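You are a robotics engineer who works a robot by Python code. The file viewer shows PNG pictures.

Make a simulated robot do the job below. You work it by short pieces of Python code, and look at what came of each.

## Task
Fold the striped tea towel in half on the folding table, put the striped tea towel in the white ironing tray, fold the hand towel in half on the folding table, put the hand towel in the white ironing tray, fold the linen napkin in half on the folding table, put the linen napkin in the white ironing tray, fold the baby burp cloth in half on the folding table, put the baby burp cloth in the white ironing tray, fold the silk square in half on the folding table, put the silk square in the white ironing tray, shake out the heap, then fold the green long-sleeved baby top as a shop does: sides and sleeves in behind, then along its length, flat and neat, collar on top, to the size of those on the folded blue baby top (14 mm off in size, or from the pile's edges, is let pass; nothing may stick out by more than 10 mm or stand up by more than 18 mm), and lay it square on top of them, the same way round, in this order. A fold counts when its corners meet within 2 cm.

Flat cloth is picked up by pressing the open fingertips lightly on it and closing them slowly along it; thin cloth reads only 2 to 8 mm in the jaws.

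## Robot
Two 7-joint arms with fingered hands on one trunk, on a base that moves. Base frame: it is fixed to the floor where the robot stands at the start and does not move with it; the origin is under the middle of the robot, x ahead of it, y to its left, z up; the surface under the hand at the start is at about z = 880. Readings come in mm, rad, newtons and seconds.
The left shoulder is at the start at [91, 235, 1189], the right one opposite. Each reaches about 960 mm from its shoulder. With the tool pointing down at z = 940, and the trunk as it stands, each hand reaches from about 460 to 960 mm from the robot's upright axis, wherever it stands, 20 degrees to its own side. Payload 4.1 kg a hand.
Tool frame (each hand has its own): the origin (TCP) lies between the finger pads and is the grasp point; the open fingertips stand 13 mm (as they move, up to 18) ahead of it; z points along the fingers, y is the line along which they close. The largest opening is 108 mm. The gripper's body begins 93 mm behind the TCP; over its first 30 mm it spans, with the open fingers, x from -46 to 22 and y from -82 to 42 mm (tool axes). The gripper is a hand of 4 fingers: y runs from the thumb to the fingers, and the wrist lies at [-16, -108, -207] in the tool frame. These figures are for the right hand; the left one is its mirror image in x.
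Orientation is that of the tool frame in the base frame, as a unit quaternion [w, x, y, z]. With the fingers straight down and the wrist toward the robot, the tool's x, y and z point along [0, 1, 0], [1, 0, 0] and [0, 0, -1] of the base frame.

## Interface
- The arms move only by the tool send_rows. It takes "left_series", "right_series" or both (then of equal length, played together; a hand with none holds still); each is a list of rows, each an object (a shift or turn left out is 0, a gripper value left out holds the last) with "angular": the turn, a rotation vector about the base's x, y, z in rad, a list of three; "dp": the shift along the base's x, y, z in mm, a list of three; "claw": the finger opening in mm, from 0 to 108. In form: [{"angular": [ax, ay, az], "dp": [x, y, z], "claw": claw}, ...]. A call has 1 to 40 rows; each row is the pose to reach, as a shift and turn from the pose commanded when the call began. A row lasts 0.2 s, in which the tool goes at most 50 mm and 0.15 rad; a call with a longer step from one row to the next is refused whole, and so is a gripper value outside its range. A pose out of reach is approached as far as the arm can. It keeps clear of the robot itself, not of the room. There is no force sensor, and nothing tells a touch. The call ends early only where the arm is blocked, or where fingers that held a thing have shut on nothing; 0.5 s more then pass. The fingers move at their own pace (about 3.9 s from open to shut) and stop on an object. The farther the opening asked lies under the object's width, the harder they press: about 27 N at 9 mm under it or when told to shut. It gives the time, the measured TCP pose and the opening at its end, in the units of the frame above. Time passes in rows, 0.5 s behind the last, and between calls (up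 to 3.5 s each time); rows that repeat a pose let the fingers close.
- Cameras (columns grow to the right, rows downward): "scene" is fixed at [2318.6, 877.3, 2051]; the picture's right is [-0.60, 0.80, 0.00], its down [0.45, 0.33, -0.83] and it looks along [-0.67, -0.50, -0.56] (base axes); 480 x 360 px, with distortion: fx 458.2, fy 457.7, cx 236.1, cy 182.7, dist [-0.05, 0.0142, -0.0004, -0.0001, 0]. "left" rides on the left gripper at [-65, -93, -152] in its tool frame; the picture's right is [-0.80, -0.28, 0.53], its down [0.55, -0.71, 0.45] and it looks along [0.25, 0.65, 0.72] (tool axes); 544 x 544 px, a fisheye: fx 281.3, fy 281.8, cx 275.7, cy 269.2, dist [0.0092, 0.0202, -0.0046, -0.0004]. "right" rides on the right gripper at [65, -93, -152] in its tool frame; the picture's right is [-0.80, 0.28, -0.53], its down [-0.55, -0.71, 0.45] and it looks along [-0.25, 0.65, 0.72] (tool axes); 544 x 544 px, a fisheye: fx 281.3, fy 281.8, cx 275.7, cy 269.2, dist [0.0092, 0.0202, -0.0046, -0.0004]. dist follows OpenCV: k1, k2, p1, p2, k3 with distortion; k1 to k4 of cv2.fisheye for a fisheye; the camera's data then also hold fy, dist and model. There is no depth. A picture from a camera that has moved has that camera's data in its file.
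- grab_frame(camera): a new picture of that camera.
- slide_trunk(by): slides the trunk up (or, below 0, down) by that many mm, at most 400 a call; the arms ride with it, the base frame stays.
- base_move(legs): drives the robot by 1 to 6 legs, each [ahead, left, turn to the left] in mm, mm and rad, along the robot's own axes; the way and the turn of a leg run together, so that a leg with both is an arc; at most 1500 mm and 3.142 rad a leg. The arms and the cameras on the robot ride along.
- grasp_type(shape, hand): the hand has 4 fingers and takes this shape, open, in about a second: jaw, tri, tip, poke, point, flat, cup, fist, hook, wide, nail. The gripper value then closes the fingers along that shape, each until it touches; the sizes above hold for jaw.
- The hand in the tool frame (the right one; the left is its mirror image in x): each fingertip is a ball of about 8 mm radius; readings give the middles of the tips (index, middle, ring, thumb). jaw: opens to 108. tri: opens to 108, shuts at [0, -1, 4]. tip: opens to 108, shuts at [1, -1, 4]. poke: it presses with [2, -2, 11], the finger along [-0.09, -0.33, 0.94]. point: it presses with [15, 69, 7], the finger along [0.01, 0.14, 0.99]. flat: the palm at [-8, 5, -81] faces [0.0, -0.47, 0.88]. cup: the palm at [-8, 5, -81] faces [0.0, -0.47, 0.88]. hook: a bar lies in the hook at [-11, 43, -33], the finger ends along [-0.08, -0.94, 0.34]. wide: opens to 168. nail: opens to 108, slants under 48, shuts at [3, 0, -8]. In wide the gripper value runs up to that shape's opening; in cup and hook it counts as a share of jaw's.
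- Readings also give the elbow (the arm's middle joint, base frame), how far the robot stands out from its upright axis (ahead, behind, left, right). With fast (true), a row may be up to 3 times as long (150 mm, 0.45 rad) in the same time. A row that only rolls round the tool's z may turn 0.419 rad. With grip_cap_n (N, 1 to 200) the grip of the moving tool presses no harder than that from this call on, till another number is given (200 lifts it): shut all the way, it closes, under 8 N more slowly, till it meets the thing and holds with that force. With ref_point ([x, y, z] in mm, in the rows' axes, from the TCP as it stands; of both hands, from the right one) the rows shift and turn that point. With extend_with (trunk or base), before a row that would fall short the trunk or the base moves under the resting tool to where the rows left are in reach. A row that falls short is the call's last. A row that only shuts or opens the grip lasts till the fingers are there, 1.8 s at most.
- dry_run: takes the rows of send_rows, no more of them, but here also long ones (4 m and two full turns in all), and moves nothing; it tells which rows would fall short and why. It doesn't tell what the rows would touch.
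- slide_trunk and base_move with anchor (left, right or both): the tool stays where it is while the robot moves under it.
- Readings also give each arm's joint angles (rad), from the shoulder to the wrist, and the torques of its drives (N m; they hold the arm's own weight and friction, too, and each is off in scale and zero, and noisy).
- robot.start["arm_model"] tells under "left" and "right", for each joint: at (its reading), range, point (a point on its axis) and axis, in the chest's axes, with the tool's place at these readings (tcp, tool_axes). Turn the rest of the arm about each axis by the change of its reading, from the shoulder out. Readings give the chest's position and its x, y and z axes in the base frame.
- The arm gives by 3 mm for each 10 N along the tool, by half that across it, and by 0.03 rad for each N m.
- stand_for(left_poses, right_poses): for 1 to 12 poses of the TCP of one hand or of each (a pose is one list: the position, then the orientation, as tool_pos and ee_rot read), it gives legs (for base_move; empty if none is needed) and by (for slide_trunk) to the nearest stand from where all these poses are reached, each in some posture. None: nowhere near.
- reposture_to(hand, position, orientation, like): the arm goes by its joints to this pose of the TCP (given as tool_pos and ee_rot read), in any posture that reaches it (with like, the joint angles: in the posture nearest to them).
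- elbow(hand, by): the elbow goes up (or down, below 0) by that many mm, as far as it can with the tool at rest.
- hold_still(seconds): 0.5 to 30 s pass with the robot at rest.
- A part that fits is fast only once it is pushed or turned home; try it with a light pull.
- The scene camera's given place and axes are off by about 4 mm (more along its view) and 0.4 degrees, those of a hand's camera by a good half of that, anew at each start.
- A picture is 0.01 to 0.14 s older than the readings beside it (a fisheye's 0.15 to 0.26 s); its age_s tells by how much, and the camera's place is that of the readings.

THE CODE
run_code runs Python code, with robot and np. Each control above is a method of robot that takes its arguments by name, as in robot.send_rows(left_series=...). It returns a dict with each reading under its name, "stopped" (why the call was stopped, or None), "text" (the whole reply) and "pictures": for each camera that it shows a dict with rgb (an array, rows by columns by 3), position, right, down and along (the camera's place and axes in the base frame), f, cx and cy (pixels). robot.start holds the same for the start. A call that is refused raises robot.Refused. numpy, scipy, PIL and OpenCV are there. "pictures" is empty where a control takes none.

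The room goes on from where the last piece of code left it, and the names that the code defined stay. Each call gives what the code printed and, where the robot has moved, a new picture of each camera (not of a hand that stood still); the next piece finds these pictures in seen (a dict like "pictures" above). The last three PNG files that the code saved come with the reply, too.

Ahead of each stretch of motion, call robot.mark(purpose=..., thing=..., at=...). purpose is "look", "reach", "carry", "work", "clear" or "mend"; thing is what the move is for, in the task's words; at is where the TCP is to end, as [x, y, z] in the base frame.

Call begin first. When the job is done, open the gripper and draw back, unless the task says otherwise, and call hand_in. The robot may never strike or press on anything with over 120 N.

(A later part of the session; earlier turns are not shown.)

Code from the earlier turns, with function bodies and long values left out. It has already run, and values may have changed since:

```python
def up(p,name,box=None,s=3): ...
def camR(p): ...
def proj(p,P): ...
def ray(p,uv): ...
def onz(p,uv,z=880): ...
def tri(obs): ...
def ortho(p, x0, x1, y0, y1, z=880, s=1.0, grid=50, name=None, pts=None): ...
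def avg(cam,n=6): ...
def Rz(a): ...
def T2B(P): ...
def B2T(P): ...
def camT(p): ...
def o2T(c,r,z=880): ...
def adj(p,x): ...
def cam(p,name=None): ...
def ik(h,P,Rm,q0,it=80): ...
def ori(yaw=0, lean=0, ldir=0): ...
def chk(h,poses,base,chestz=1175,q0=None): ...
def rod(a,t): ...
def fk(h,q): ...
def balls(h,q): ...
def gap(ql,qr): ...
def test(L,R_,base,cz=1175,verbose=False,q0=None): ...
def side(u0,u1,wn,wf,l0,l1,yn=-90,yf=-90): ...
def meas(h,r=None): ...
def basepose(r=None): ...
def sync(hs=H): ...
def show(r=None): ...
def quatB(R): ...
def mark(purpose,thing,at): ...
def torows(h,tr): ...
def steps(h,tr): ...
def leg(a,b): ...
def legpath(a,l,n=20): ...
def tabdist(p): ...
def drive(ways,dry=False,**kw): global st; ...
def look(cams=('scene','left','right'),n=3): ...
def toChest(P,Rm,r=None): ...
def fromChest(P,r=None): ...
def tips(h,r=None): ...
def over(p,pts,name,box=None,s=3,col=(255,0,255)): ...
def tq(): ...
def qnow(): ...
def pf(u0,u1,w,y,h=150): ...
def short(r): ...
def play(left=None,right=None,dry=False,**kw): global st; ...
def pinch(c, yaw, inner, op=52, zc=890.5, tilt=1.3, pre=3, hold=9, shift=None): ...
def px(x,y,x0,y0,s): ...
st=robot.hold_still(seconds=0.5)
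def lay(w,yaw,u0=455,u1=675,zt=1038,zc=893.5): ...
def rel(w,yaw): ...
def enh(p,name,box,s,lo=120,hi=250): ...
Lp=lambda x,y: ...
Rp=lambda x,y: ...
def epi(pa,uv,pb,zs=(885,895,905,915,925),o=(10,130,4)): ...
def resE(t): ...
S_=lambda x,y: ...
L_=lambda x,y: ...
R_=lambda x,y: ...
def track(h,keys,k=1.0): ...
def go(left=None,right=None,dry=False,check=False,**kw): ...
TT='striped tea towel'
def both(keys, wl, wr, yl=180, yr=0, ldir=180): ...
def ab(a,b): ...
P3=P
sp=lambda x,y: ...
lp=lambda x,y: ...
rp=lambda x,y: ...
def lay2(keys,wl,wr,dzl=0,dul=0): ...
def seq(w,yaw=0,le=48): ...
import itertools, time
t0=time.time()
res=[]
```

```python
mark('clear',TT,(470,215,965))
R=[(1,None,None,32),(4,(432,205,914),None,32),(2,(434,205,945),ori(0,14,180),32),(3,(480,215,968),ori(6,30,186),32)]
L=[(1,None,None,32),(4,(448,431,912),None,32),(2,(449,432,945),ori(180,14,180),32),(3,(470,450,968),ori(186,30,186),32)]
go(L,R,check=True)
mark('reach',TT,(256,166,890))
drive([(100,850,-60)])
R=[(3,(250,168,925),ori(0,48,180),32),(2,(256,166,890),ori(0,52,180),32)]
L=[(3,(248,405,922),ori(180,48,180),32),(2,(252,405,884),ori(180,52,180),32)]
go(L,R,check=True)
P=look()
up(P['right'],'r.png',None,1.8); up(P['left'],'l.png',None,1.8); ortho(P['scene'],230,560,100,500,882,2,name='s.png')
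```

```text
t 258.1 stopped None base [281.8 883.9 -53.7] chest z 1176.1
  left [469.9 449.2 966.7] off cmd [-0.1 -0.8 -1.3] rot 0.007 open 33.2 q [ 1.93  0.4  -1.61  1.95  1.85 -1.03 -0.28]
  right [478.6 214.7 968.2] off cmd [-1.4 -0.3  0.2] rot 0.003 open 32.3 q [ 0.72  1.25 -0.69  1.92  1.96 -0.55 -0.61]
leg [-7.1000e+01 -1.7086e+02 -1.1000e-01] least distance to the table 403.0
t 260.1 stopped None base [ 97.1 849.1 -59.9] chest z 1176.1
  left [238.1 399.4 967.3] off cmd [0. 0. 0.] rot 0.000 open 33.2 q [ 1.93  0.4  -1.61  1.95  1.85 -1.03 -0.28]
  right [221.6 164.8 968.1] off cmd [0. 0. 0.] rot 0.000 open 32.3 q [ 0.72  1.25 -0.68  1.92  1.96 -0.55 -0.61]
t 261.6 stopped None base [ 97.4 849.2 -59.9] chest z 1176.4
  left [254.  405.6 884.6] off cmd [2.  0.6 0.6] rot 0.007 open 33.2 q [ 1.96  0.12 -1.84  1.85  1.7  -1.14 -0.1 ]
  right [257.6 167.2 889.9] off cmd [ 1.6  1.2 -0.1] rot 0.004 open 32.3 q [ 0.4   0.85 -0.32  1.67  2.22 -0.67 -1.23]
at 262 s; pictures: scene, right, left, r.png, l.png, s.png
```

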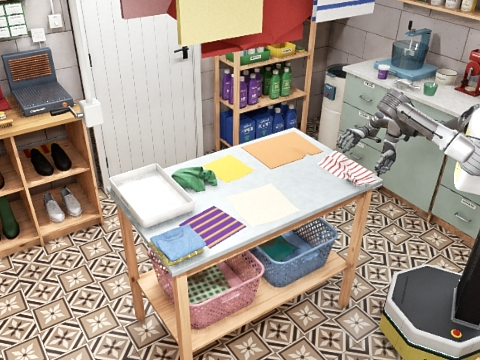

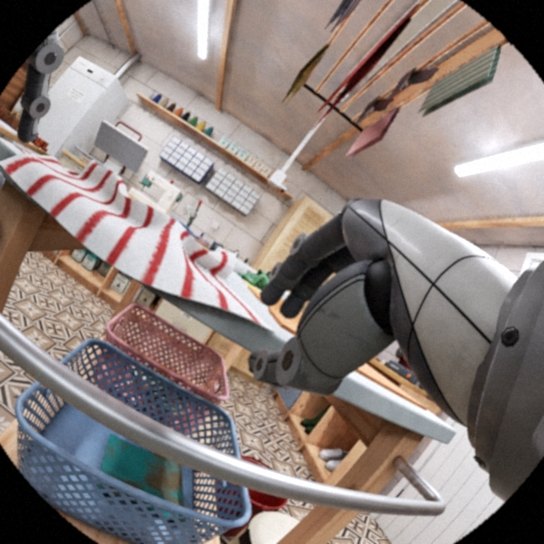

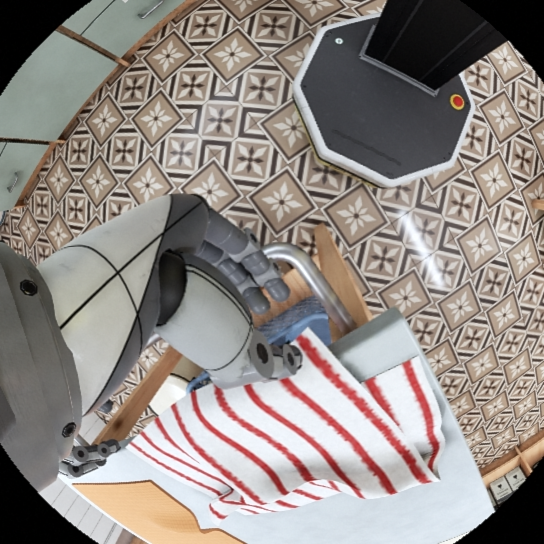

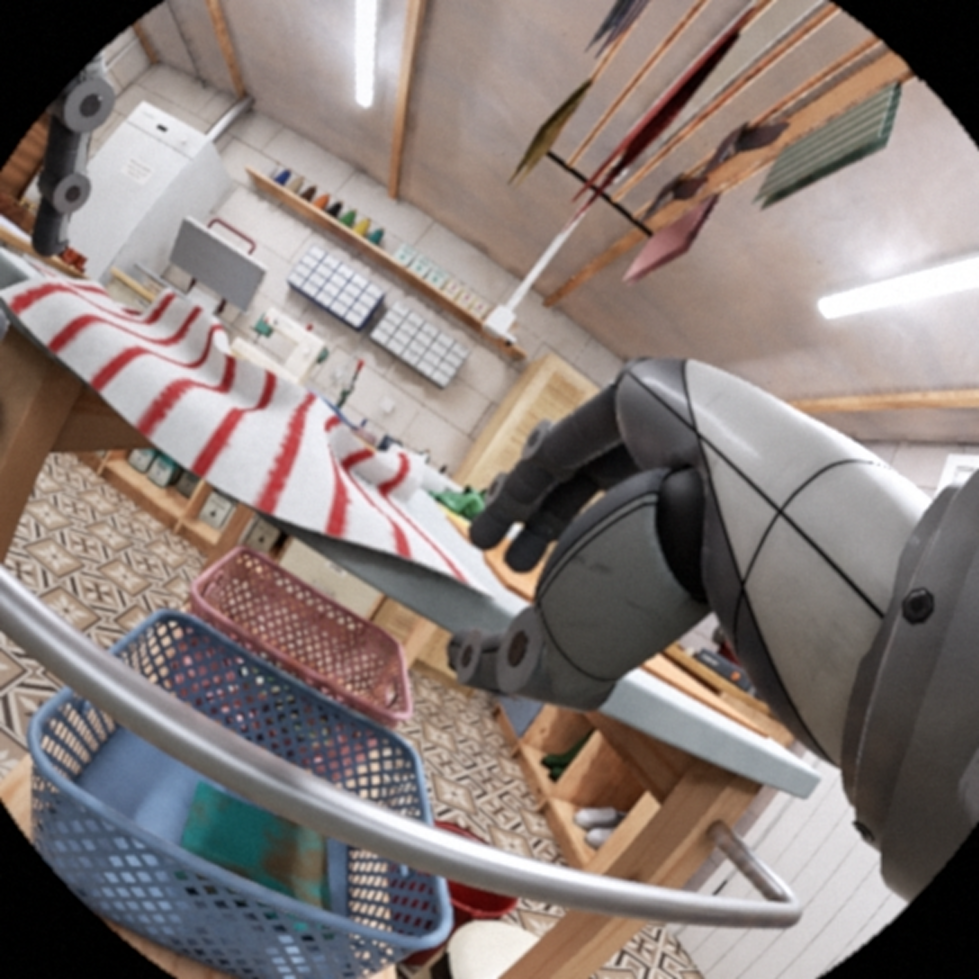

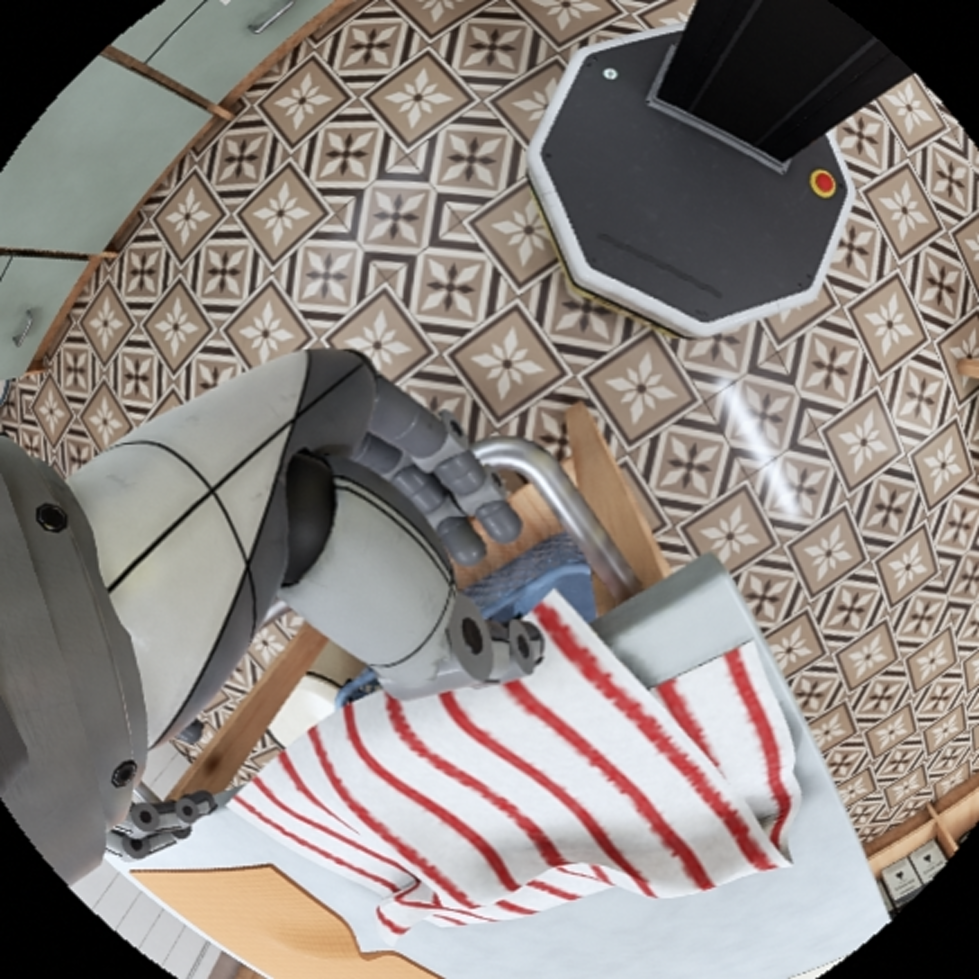

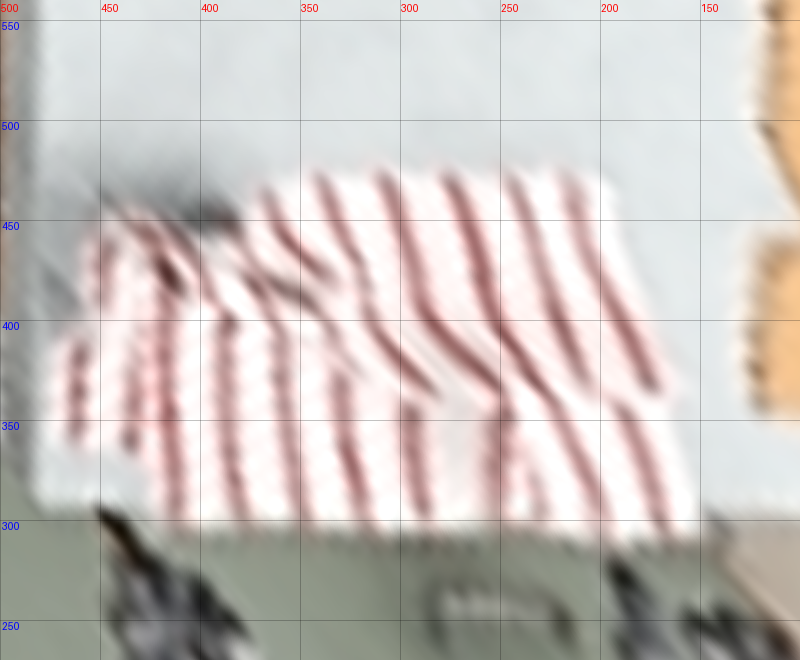

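```python
Lc=P['left'];Rc=P['right']; f=lambda x,y:px(x,y,0,0,1.8)
for n,a,b in [('s1',(540,605),(13,308)),('s2',(511,684),(54,348)),('s7',(281,753),(334,535)),('s8',(257,774),(404,556)),('s9',(237,797),(466,583)),('cR',(224,806),(489,596))]:
    X,e=tri([(Lc,f(*a)),(Rc,f(*b))]); print(n,X.round(1),e)
print('cL',onz(Lc,f(555,589),868).round(),onz(Lc,f(555,589),875).round())
print('table corner',onz(Lc,f(727,572),880).round(),onz(Lc,f(612,650),880).round())
enh(Rc,'r.png',(130,250,330,400),5,20,250)
print(tips('left').round(),tips('right').round())
```

```text
s1 [276.1 405.4 868.9] [1.6, 1.6]
s2 [295.4 378.2 868.9] [6.9, 6.9]
s7 [279.3 224.9 872.3] [0.5, 0.5]
s8 [283.1 196.9 878.6] [1.8, 1.8]
s9 [290.6 165.8 882.3] [0.8, 0.8]
cR [291.3 152.1 884.5] [1.5, 1.5]
cL [272. 416. 868.] [269. 418. 875.]
table corner [300. 478. 880.] [304. 422. 880.]
[[243. 413. 864.]
 [243. 395. 863.]
 [240. 378. 866.]
 [272. 403. 903.]] [[276. 176. 906.]
 [275. 157. 905.]
 [274. 140. 908.]
 [244. 165. 869.]]
at 262 s; pictures: r.png
```

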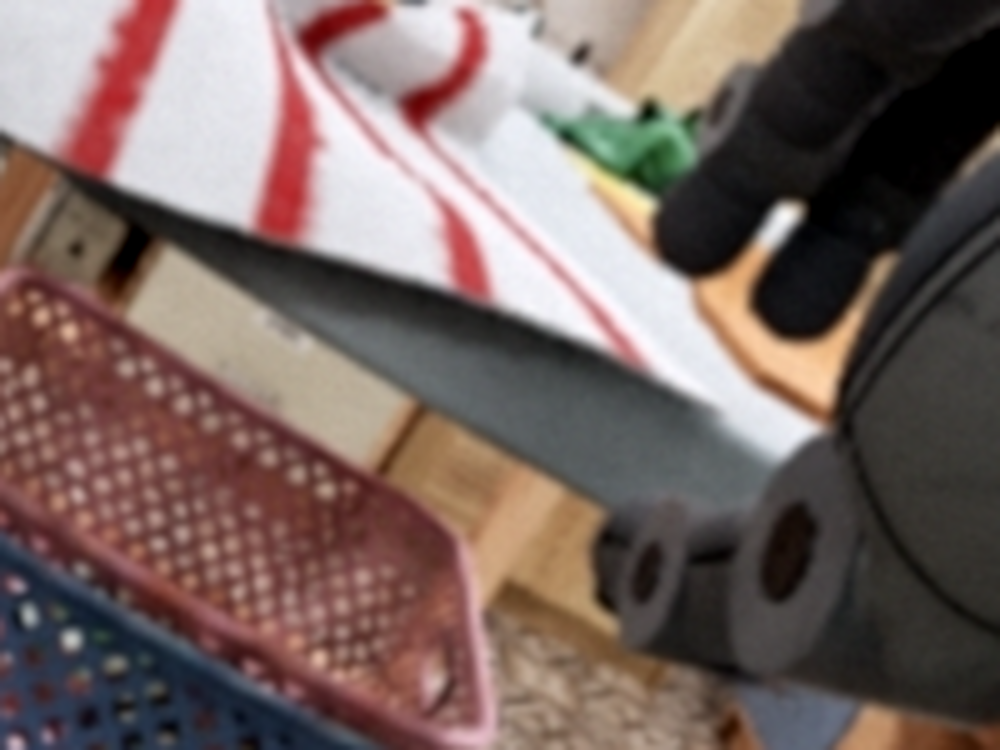

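```python
mark('reach',TT,(289,168,884))
R=[(2,(298,169,884),None,32),(1,(301,169,876),None,32),(1,(301,169,872),None,32),(2,(285,168,872),None,32),(2,(289,168,884),None,32),(1,None,None,0),(5,None,None,0)]
L=[(3,(262,401,876),None,32),(5,(281,401,874),None,32),(1,None,None,0),(5,None,None,0)]
go(L,R,check=True); tq()
P=look()
enh(P['right'],'r.png',(130,220,370,420),4,20,250); enh(P['left'],'l.png',(20,230,450,544),2.5,20,250)
```

```text
t 267.3 stopped None base [ 97.4 849.1 -59.9] chest z 1175.8
  left [282.2 401.9 874.2] off cmd [1.2 0.9 0.2] rot 0.009 open 0.0 q [ 1.93  0.16 -1.88  1.87  1.67 -1.11 -0.12]
  right [291.1 168.5 887.4] off cmd [2.1 0.5 3.4] rot 0.003 open 0.0 q [ 0.45  0.8  -0.38  1.65  2.19 -0.62 -1.22]
torques [14.86, 7.68, 8.56, -3.99, -0.74, -0.44, -0.04] [9.72, 9.25, 5.31, 4.7, -0.31, -0.49, -0.02]
tips [[-7.3, 2.3, 4.8], [9.9, 5.4, 5.6], [27.7, 0.6, -0.1], [-1.2, -9.0, 3.2]] [[9.6, 6.5, 5.5], [-7.9, 7.3, 5.0], [-27.2, -0.2, 0.0], [0.2, -6.1, 2.8]]
at 268 s; pictures: scene, right, left, r.png, l.png
```

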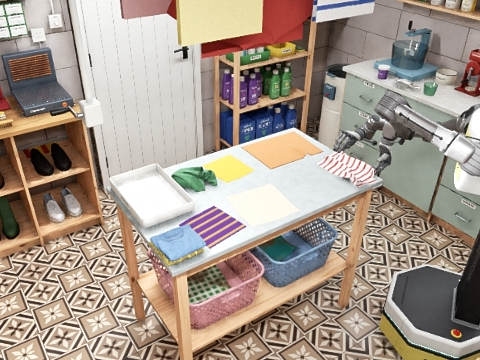

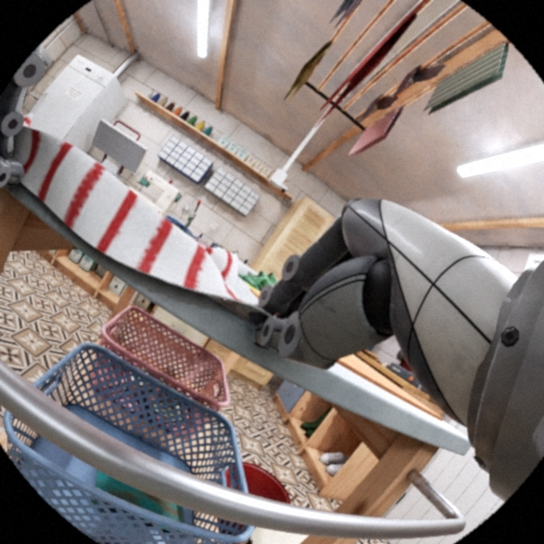

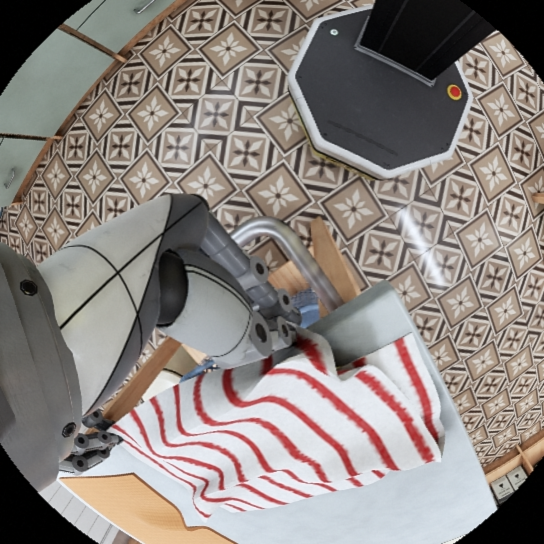

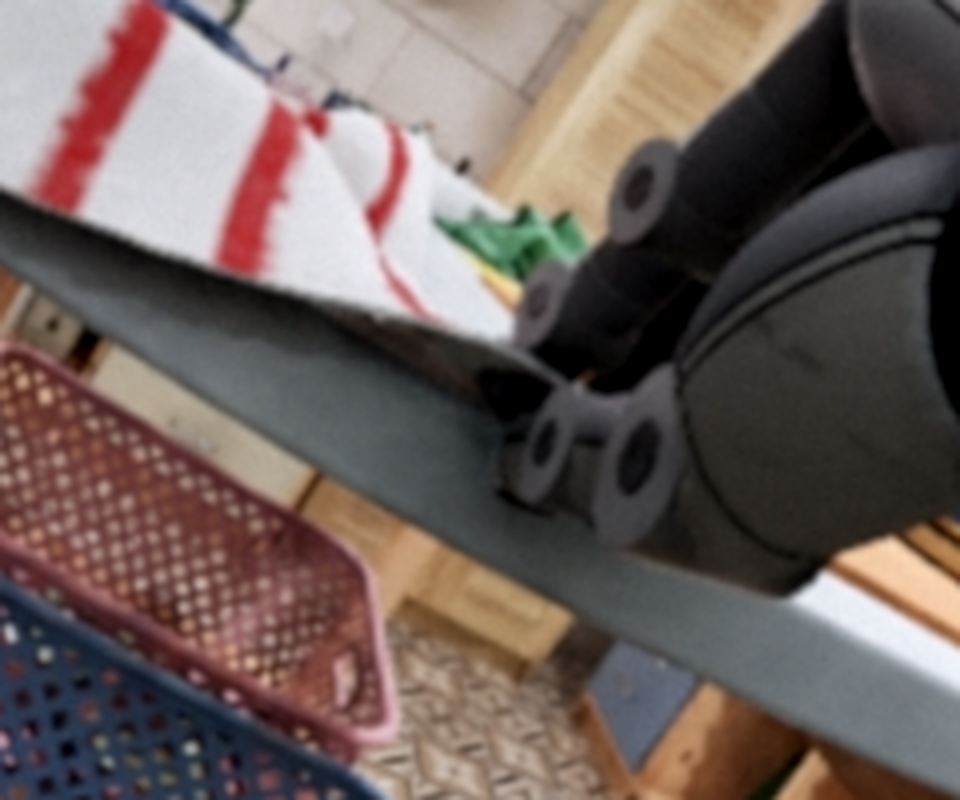

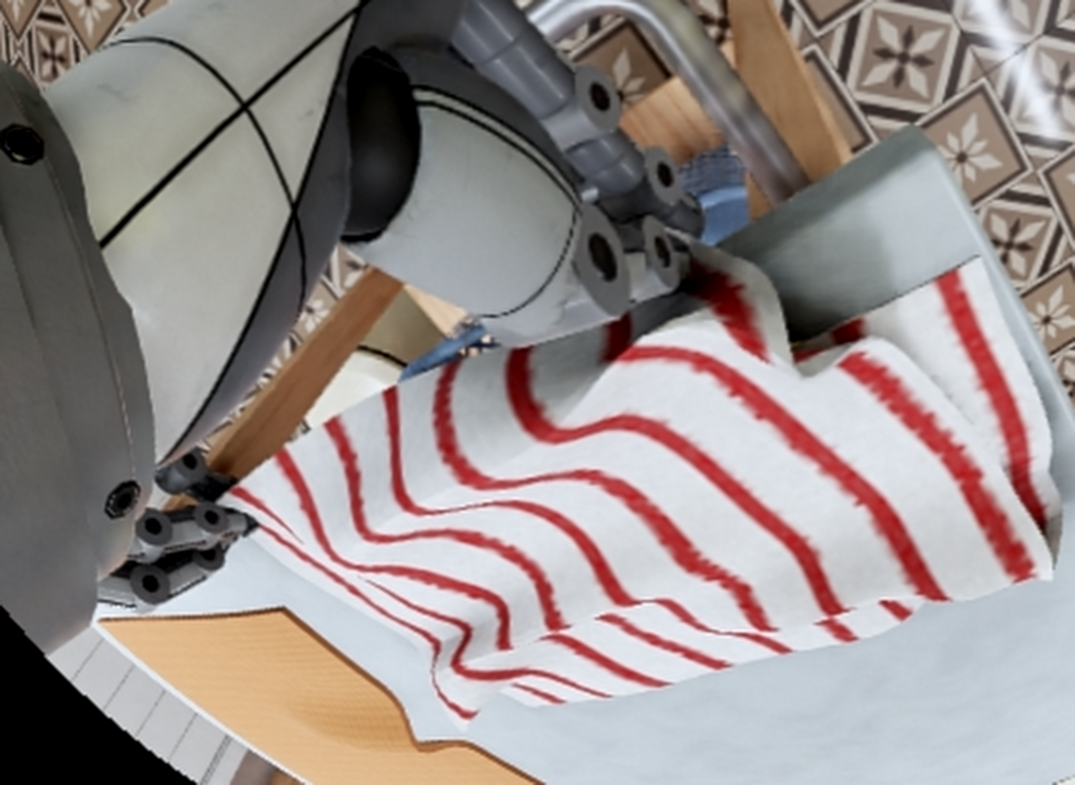

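```python
mark('work',TT,(290,168,945))
R=[(2,(283,168,900),None,0),(3,(290,166,945),ori(0,40,180),0)]
L=[(2,(276,401,895),None,0),(3,(290,403,945),ori(180,40,180),0)]
go(L,R,check=True); tq()
P=look()
enh(P['right'],'r.png',(0,80,370,450),2.8,20,250); enh(P['left'],'l.png',(20,230,450,544),2.5,20,250); up(P['scene'],'s.png',(290,110,400,210),9)
```

```text
t 270.0 stopped None base [ 97.4 849.2 -59.9] chest z 1175.8
  left [292.3 403.3 945.1] off cmd [2.3 0.3 0.1] rot 0.005 open 0.0 q [ 1.96  0.39 -1.74  1.97  1.78 -1.07 -0.24]
  right [292.1 166.  944.8] off cmd [ 2.1 -0.  -0.2] rot 0.006 open 0.0 q [ 0.7   1.06 -0.68  1.82  2.01 -0.45 -0.78]
torques [14.8, 6.3, 11.01, -5.36, -0.54, -0.12, -0.06] [13.07, 9.5, 13.16, 3.13, -0.16, 0.59, 0.05]
tips [[-8.8, 3.4, 4.8], [12.2, -6.8, 0.7], [27.8, 0.2, 0.1], [-2.1, -4.1, 1.6]] [[9.7, 4.1, 5.0], [-7.3, 9.2, 6.2], [-27.2, -0.2, 0.0], [0.2, -6.1, 2.8]]
at 270 s; pictures: scene, right, left, r.png, l.png, s.png
```

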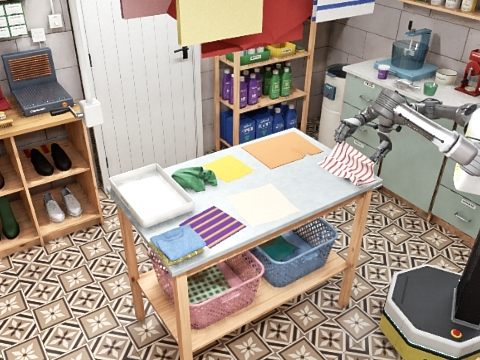

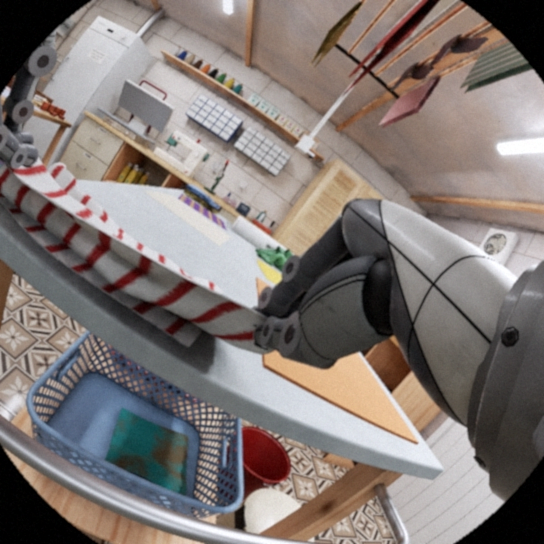

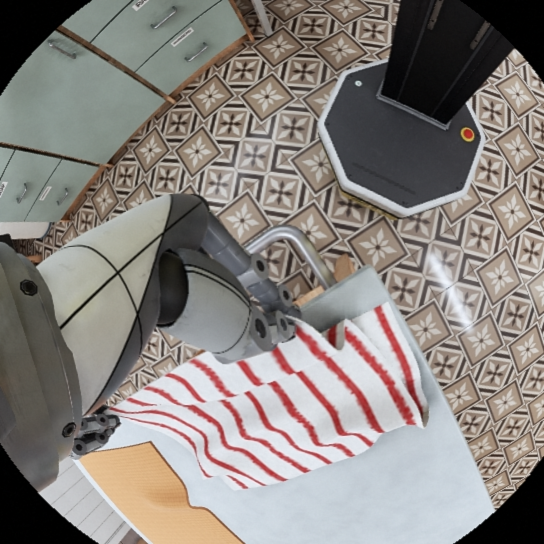

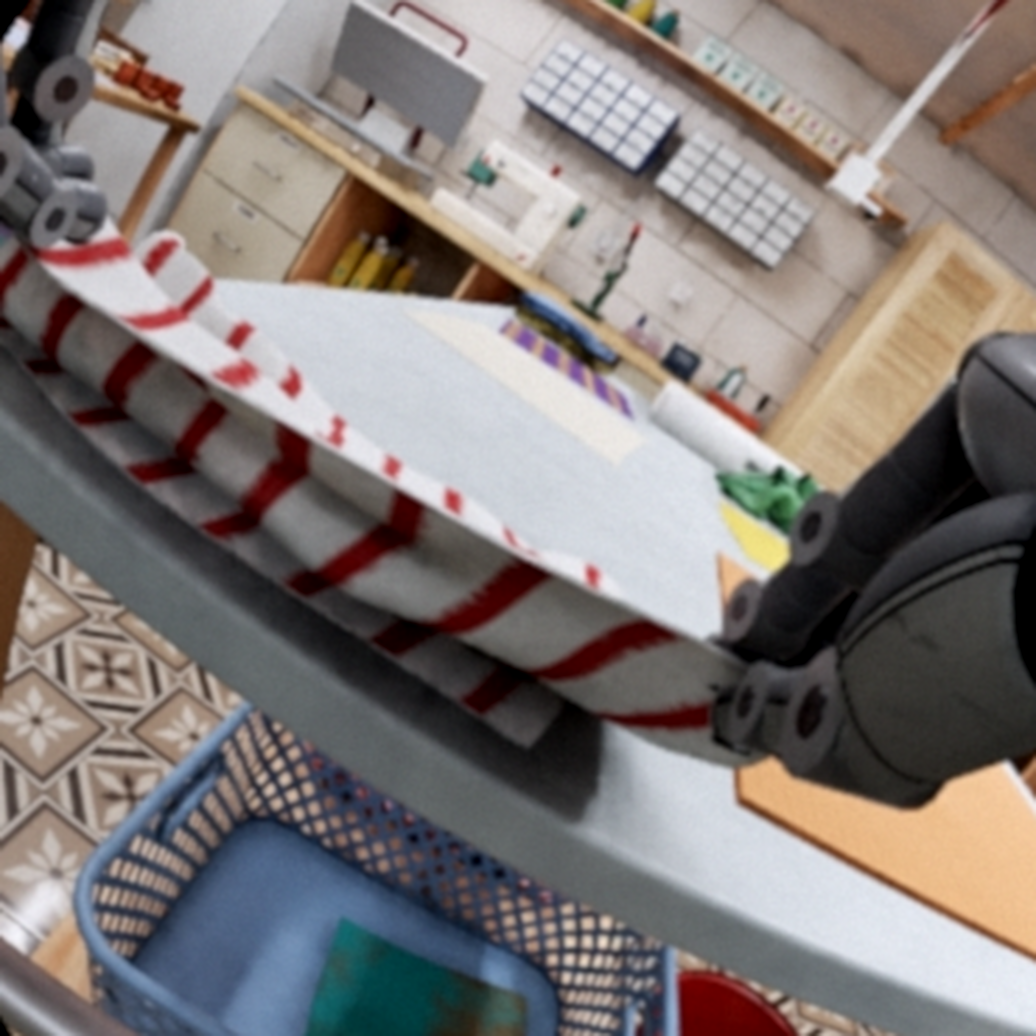

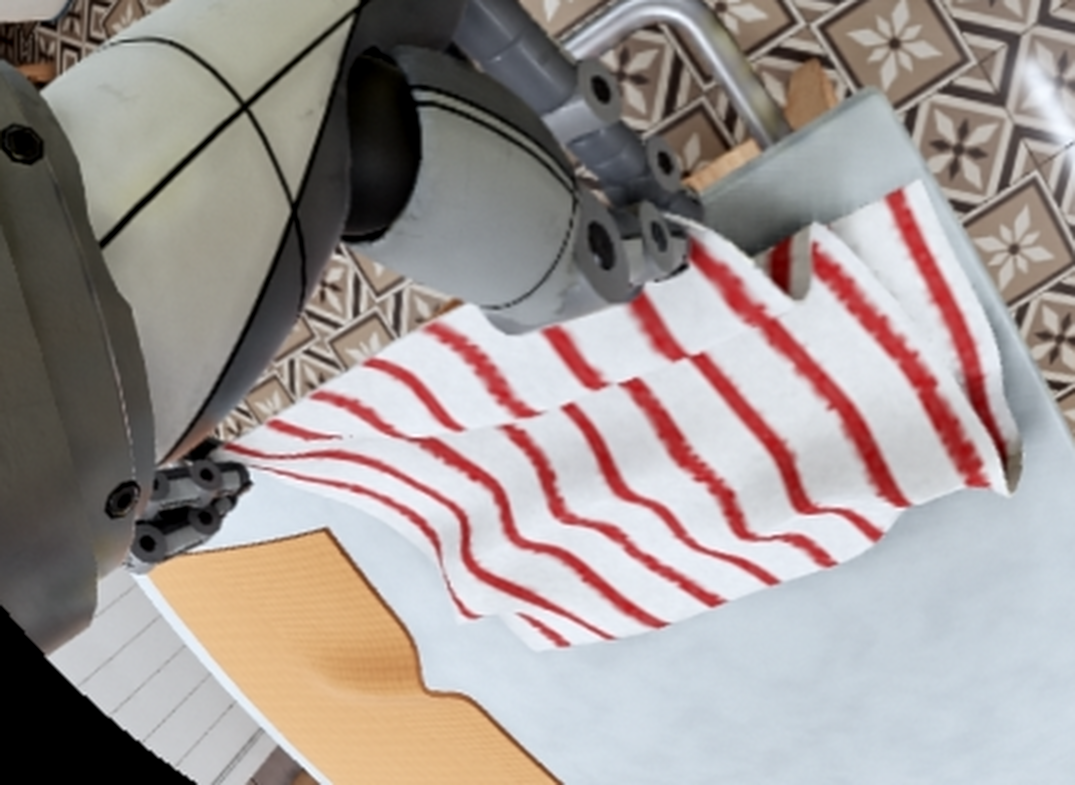

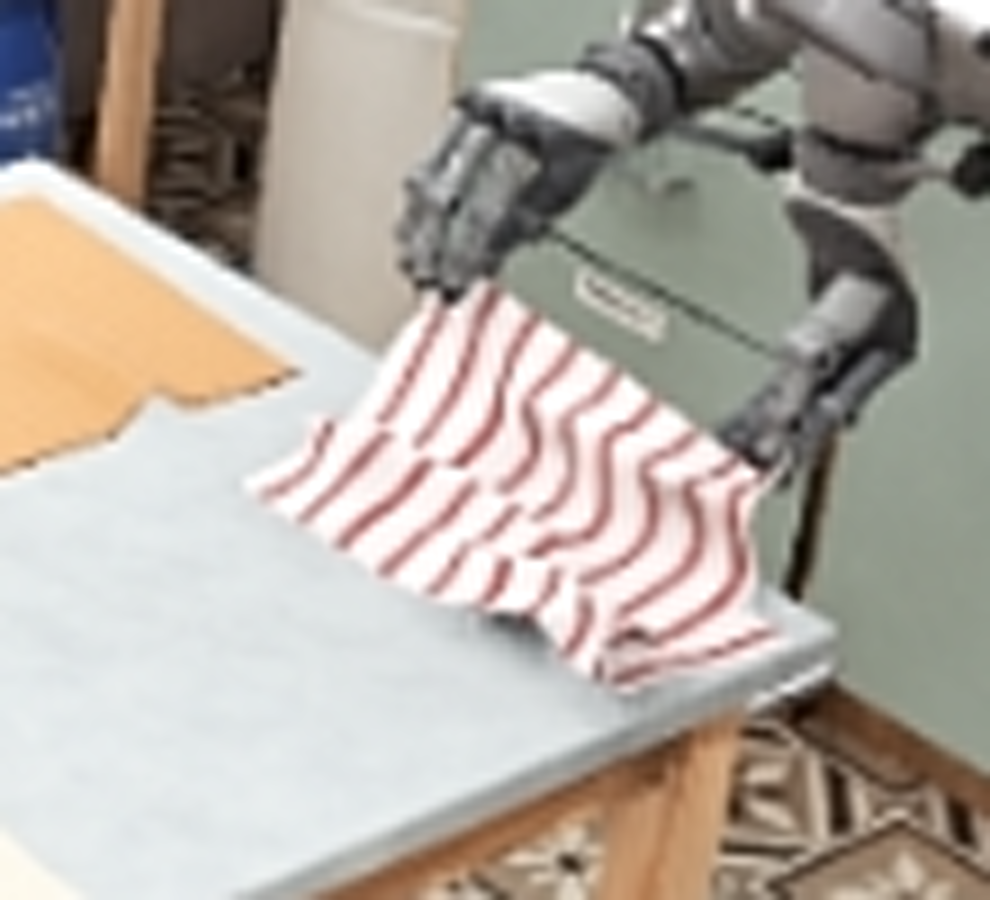

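```python
print('bottom R corner',onz(P['right'],px(530,747,0,80,2.8),882).round(),'bottom L',onz(P['left'],px(920,180,20,230,2.5),882).round())
mark('work',TT,(570,200,1060))
R=[(4,(370,180,1050),ori(0,25,180),0),(4,(500,195,1095),ori(0,10,180),0),(3,(572,198,1058),ori(0,5,180),0)]
L=[(4,(370,417,1050),ori(180,25,180),0),(4,(500,432,1095),ori(180,10,180),0),(3,(572,435,1058),ori(180,5,180),0)]
go(L,R,check=True); tq()
P=look()
ortho(P['right'],280,640,130,500,882,2.4,name='o.png'); up(P['scene'],'s.png',(280,100,400,210),8); up(P['left'],'l.png',None,1.8)
```

```text
bottom R corner [323. 199. 882.] bottom L [334. 472. 882.]
t 273.5 stopped None base [ 97.4 849.1 -59.9] chest z 1176.8
  left [ 574.9  435.1 1057.9] off cmd [ 2.9  0.1 -0.1] rot 0.002 open 0.0 q [ 1.64  1.12 -1.38  1.68  2.36 -1.38 -1.26]
  right [ 576.4  199.1 1058.1] off cmd [4.4 1.1 0.1] rot 0.006 open 0.0 q [ 1.6   0.42 -1.19  1.05  1.66 -0.95 -0.12]
torques [16.22, 4.61, 13.16, -4.69, 0.07, -0.01, -0.04] [20.43, 7.22, 9.98, -0.6, -0.86, 0.6, 0.08]
tips [[-8.8, 3.4, 4.8], [12.2, -6.8, 0.7], [27.8, 0.2, 0.1], [-2.1, -4.1, 1.6]] [[9.4, 4.0, 4.9], [-8.7, 9.6, 5.3], [-27.2, -0.2, 0.0], [2.3, -4.3, 2.5]]
at 274 s; pictures: scene, right, left, o.png, s.png, l.png
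```

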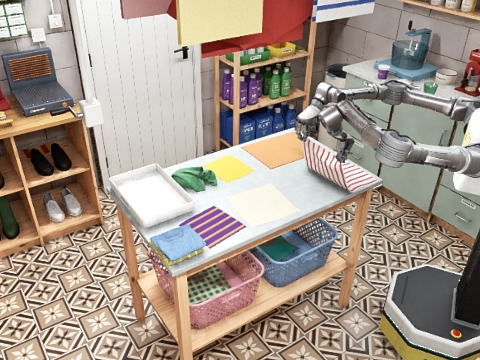

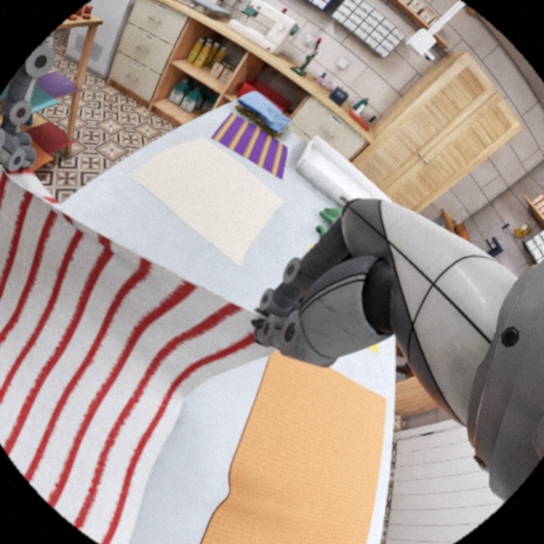

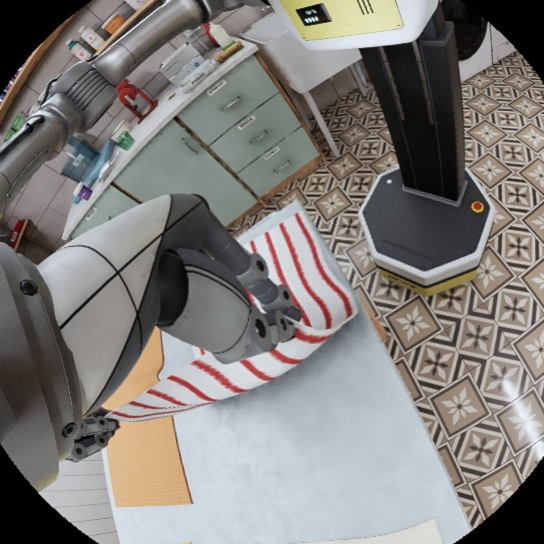

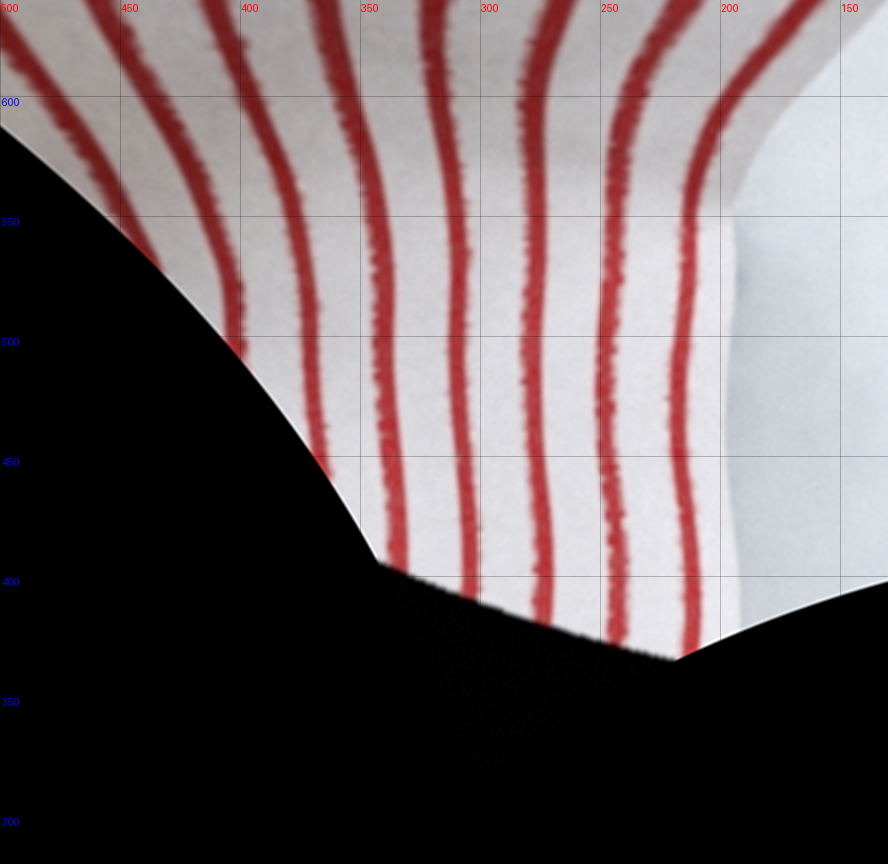

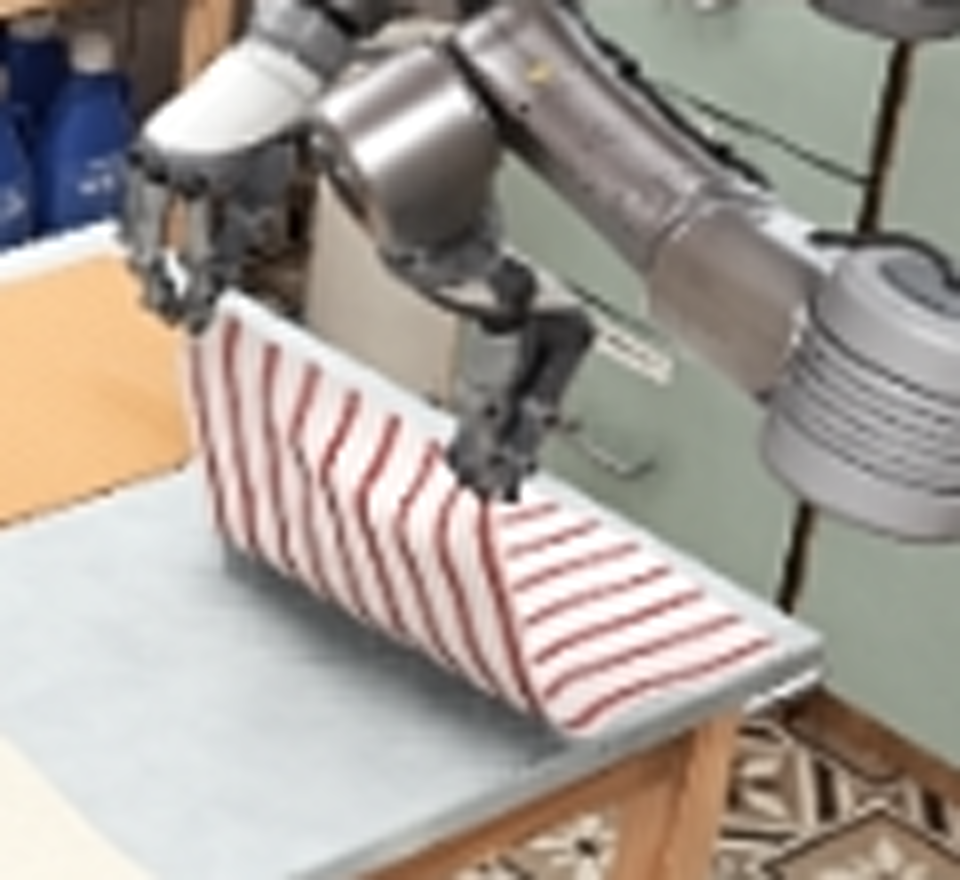

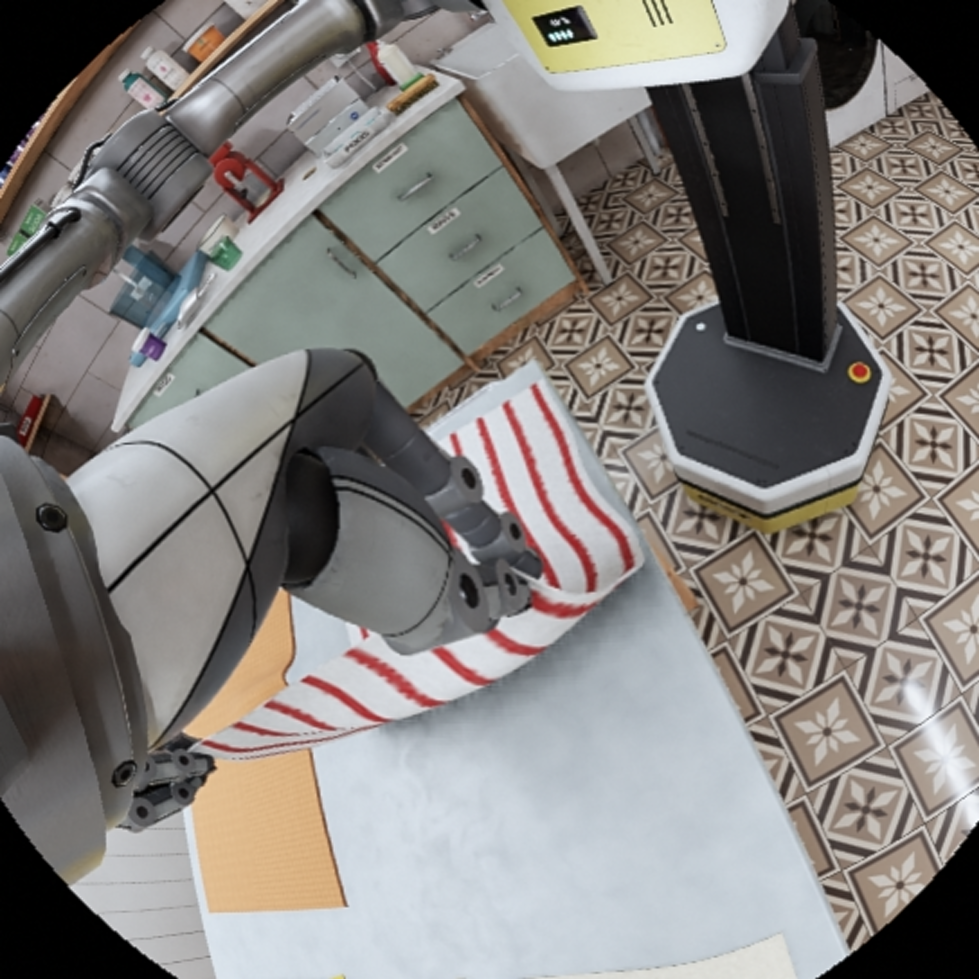

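```python
sync()
mark('work',TT,(385,212,940))
R=[(2,(530,203,1075),ori(0,10,180),0),(6,(385,212,942),ori(0,35,180),0)]
L=[(2,(530,440,1075),ori(180,10,180),0),(6,(392,450,942),ori(180,35,180),0)]
go(L,R,check=True); tq()
P=look()
ortho(P['right'],280,600,130,500,882,2.4,name='o.png',pts=tips('right')); ortho(P['left'],280,600,130,500,882,2.4,name='l.png',pts=tips('left')); up(P['right'],'r.png',None,1.8)
print(P['right']['position'],P['left']['position'])
```

```text
t 276.0 stopped None base [ 97.4 849.2 -59.9] chest z 1175.4
  left [390.7 449.9 941.8] off cmd [-1.3 -0.1 -0.2] rot 0.008 open 0.0 q [ 1.83  0.72 -1.73  2.18  1.7  -1.06 -0.35]
  right [383.1 210.6 942.2] off cmd [-1.9 -1.4  0.2] rot 0.005 open 0.0 q [ 0.98  1.   -1.14  1.88  1.28 -0.2   0.02]
torques [15.21, 3.98, 11.13, -3.41, -0.22, -0.07, 0.05] [15.92, 8.95, 13.42, 0.86, -1.1, 0.83, -0.16]
tips [[-10.0, 5.2, 6.0], [10.6, -8.4, -0.1], [27.8, 0.2, 0.1], [-0.9, -2.0, 1.5]] [[9.6, 2.4, 4.4], [-8.7, 9.6, 5.3], [-27.2, -0.2, 0.0], [2.0, -4.6, 2.6]]
[ 218.77095945  274.60776992 1013.1       ] [ 379.64866657  514.23824242 1119.8       ]
at 276 s; pictures: scene, right, left, o.png, l.png, r.png
```

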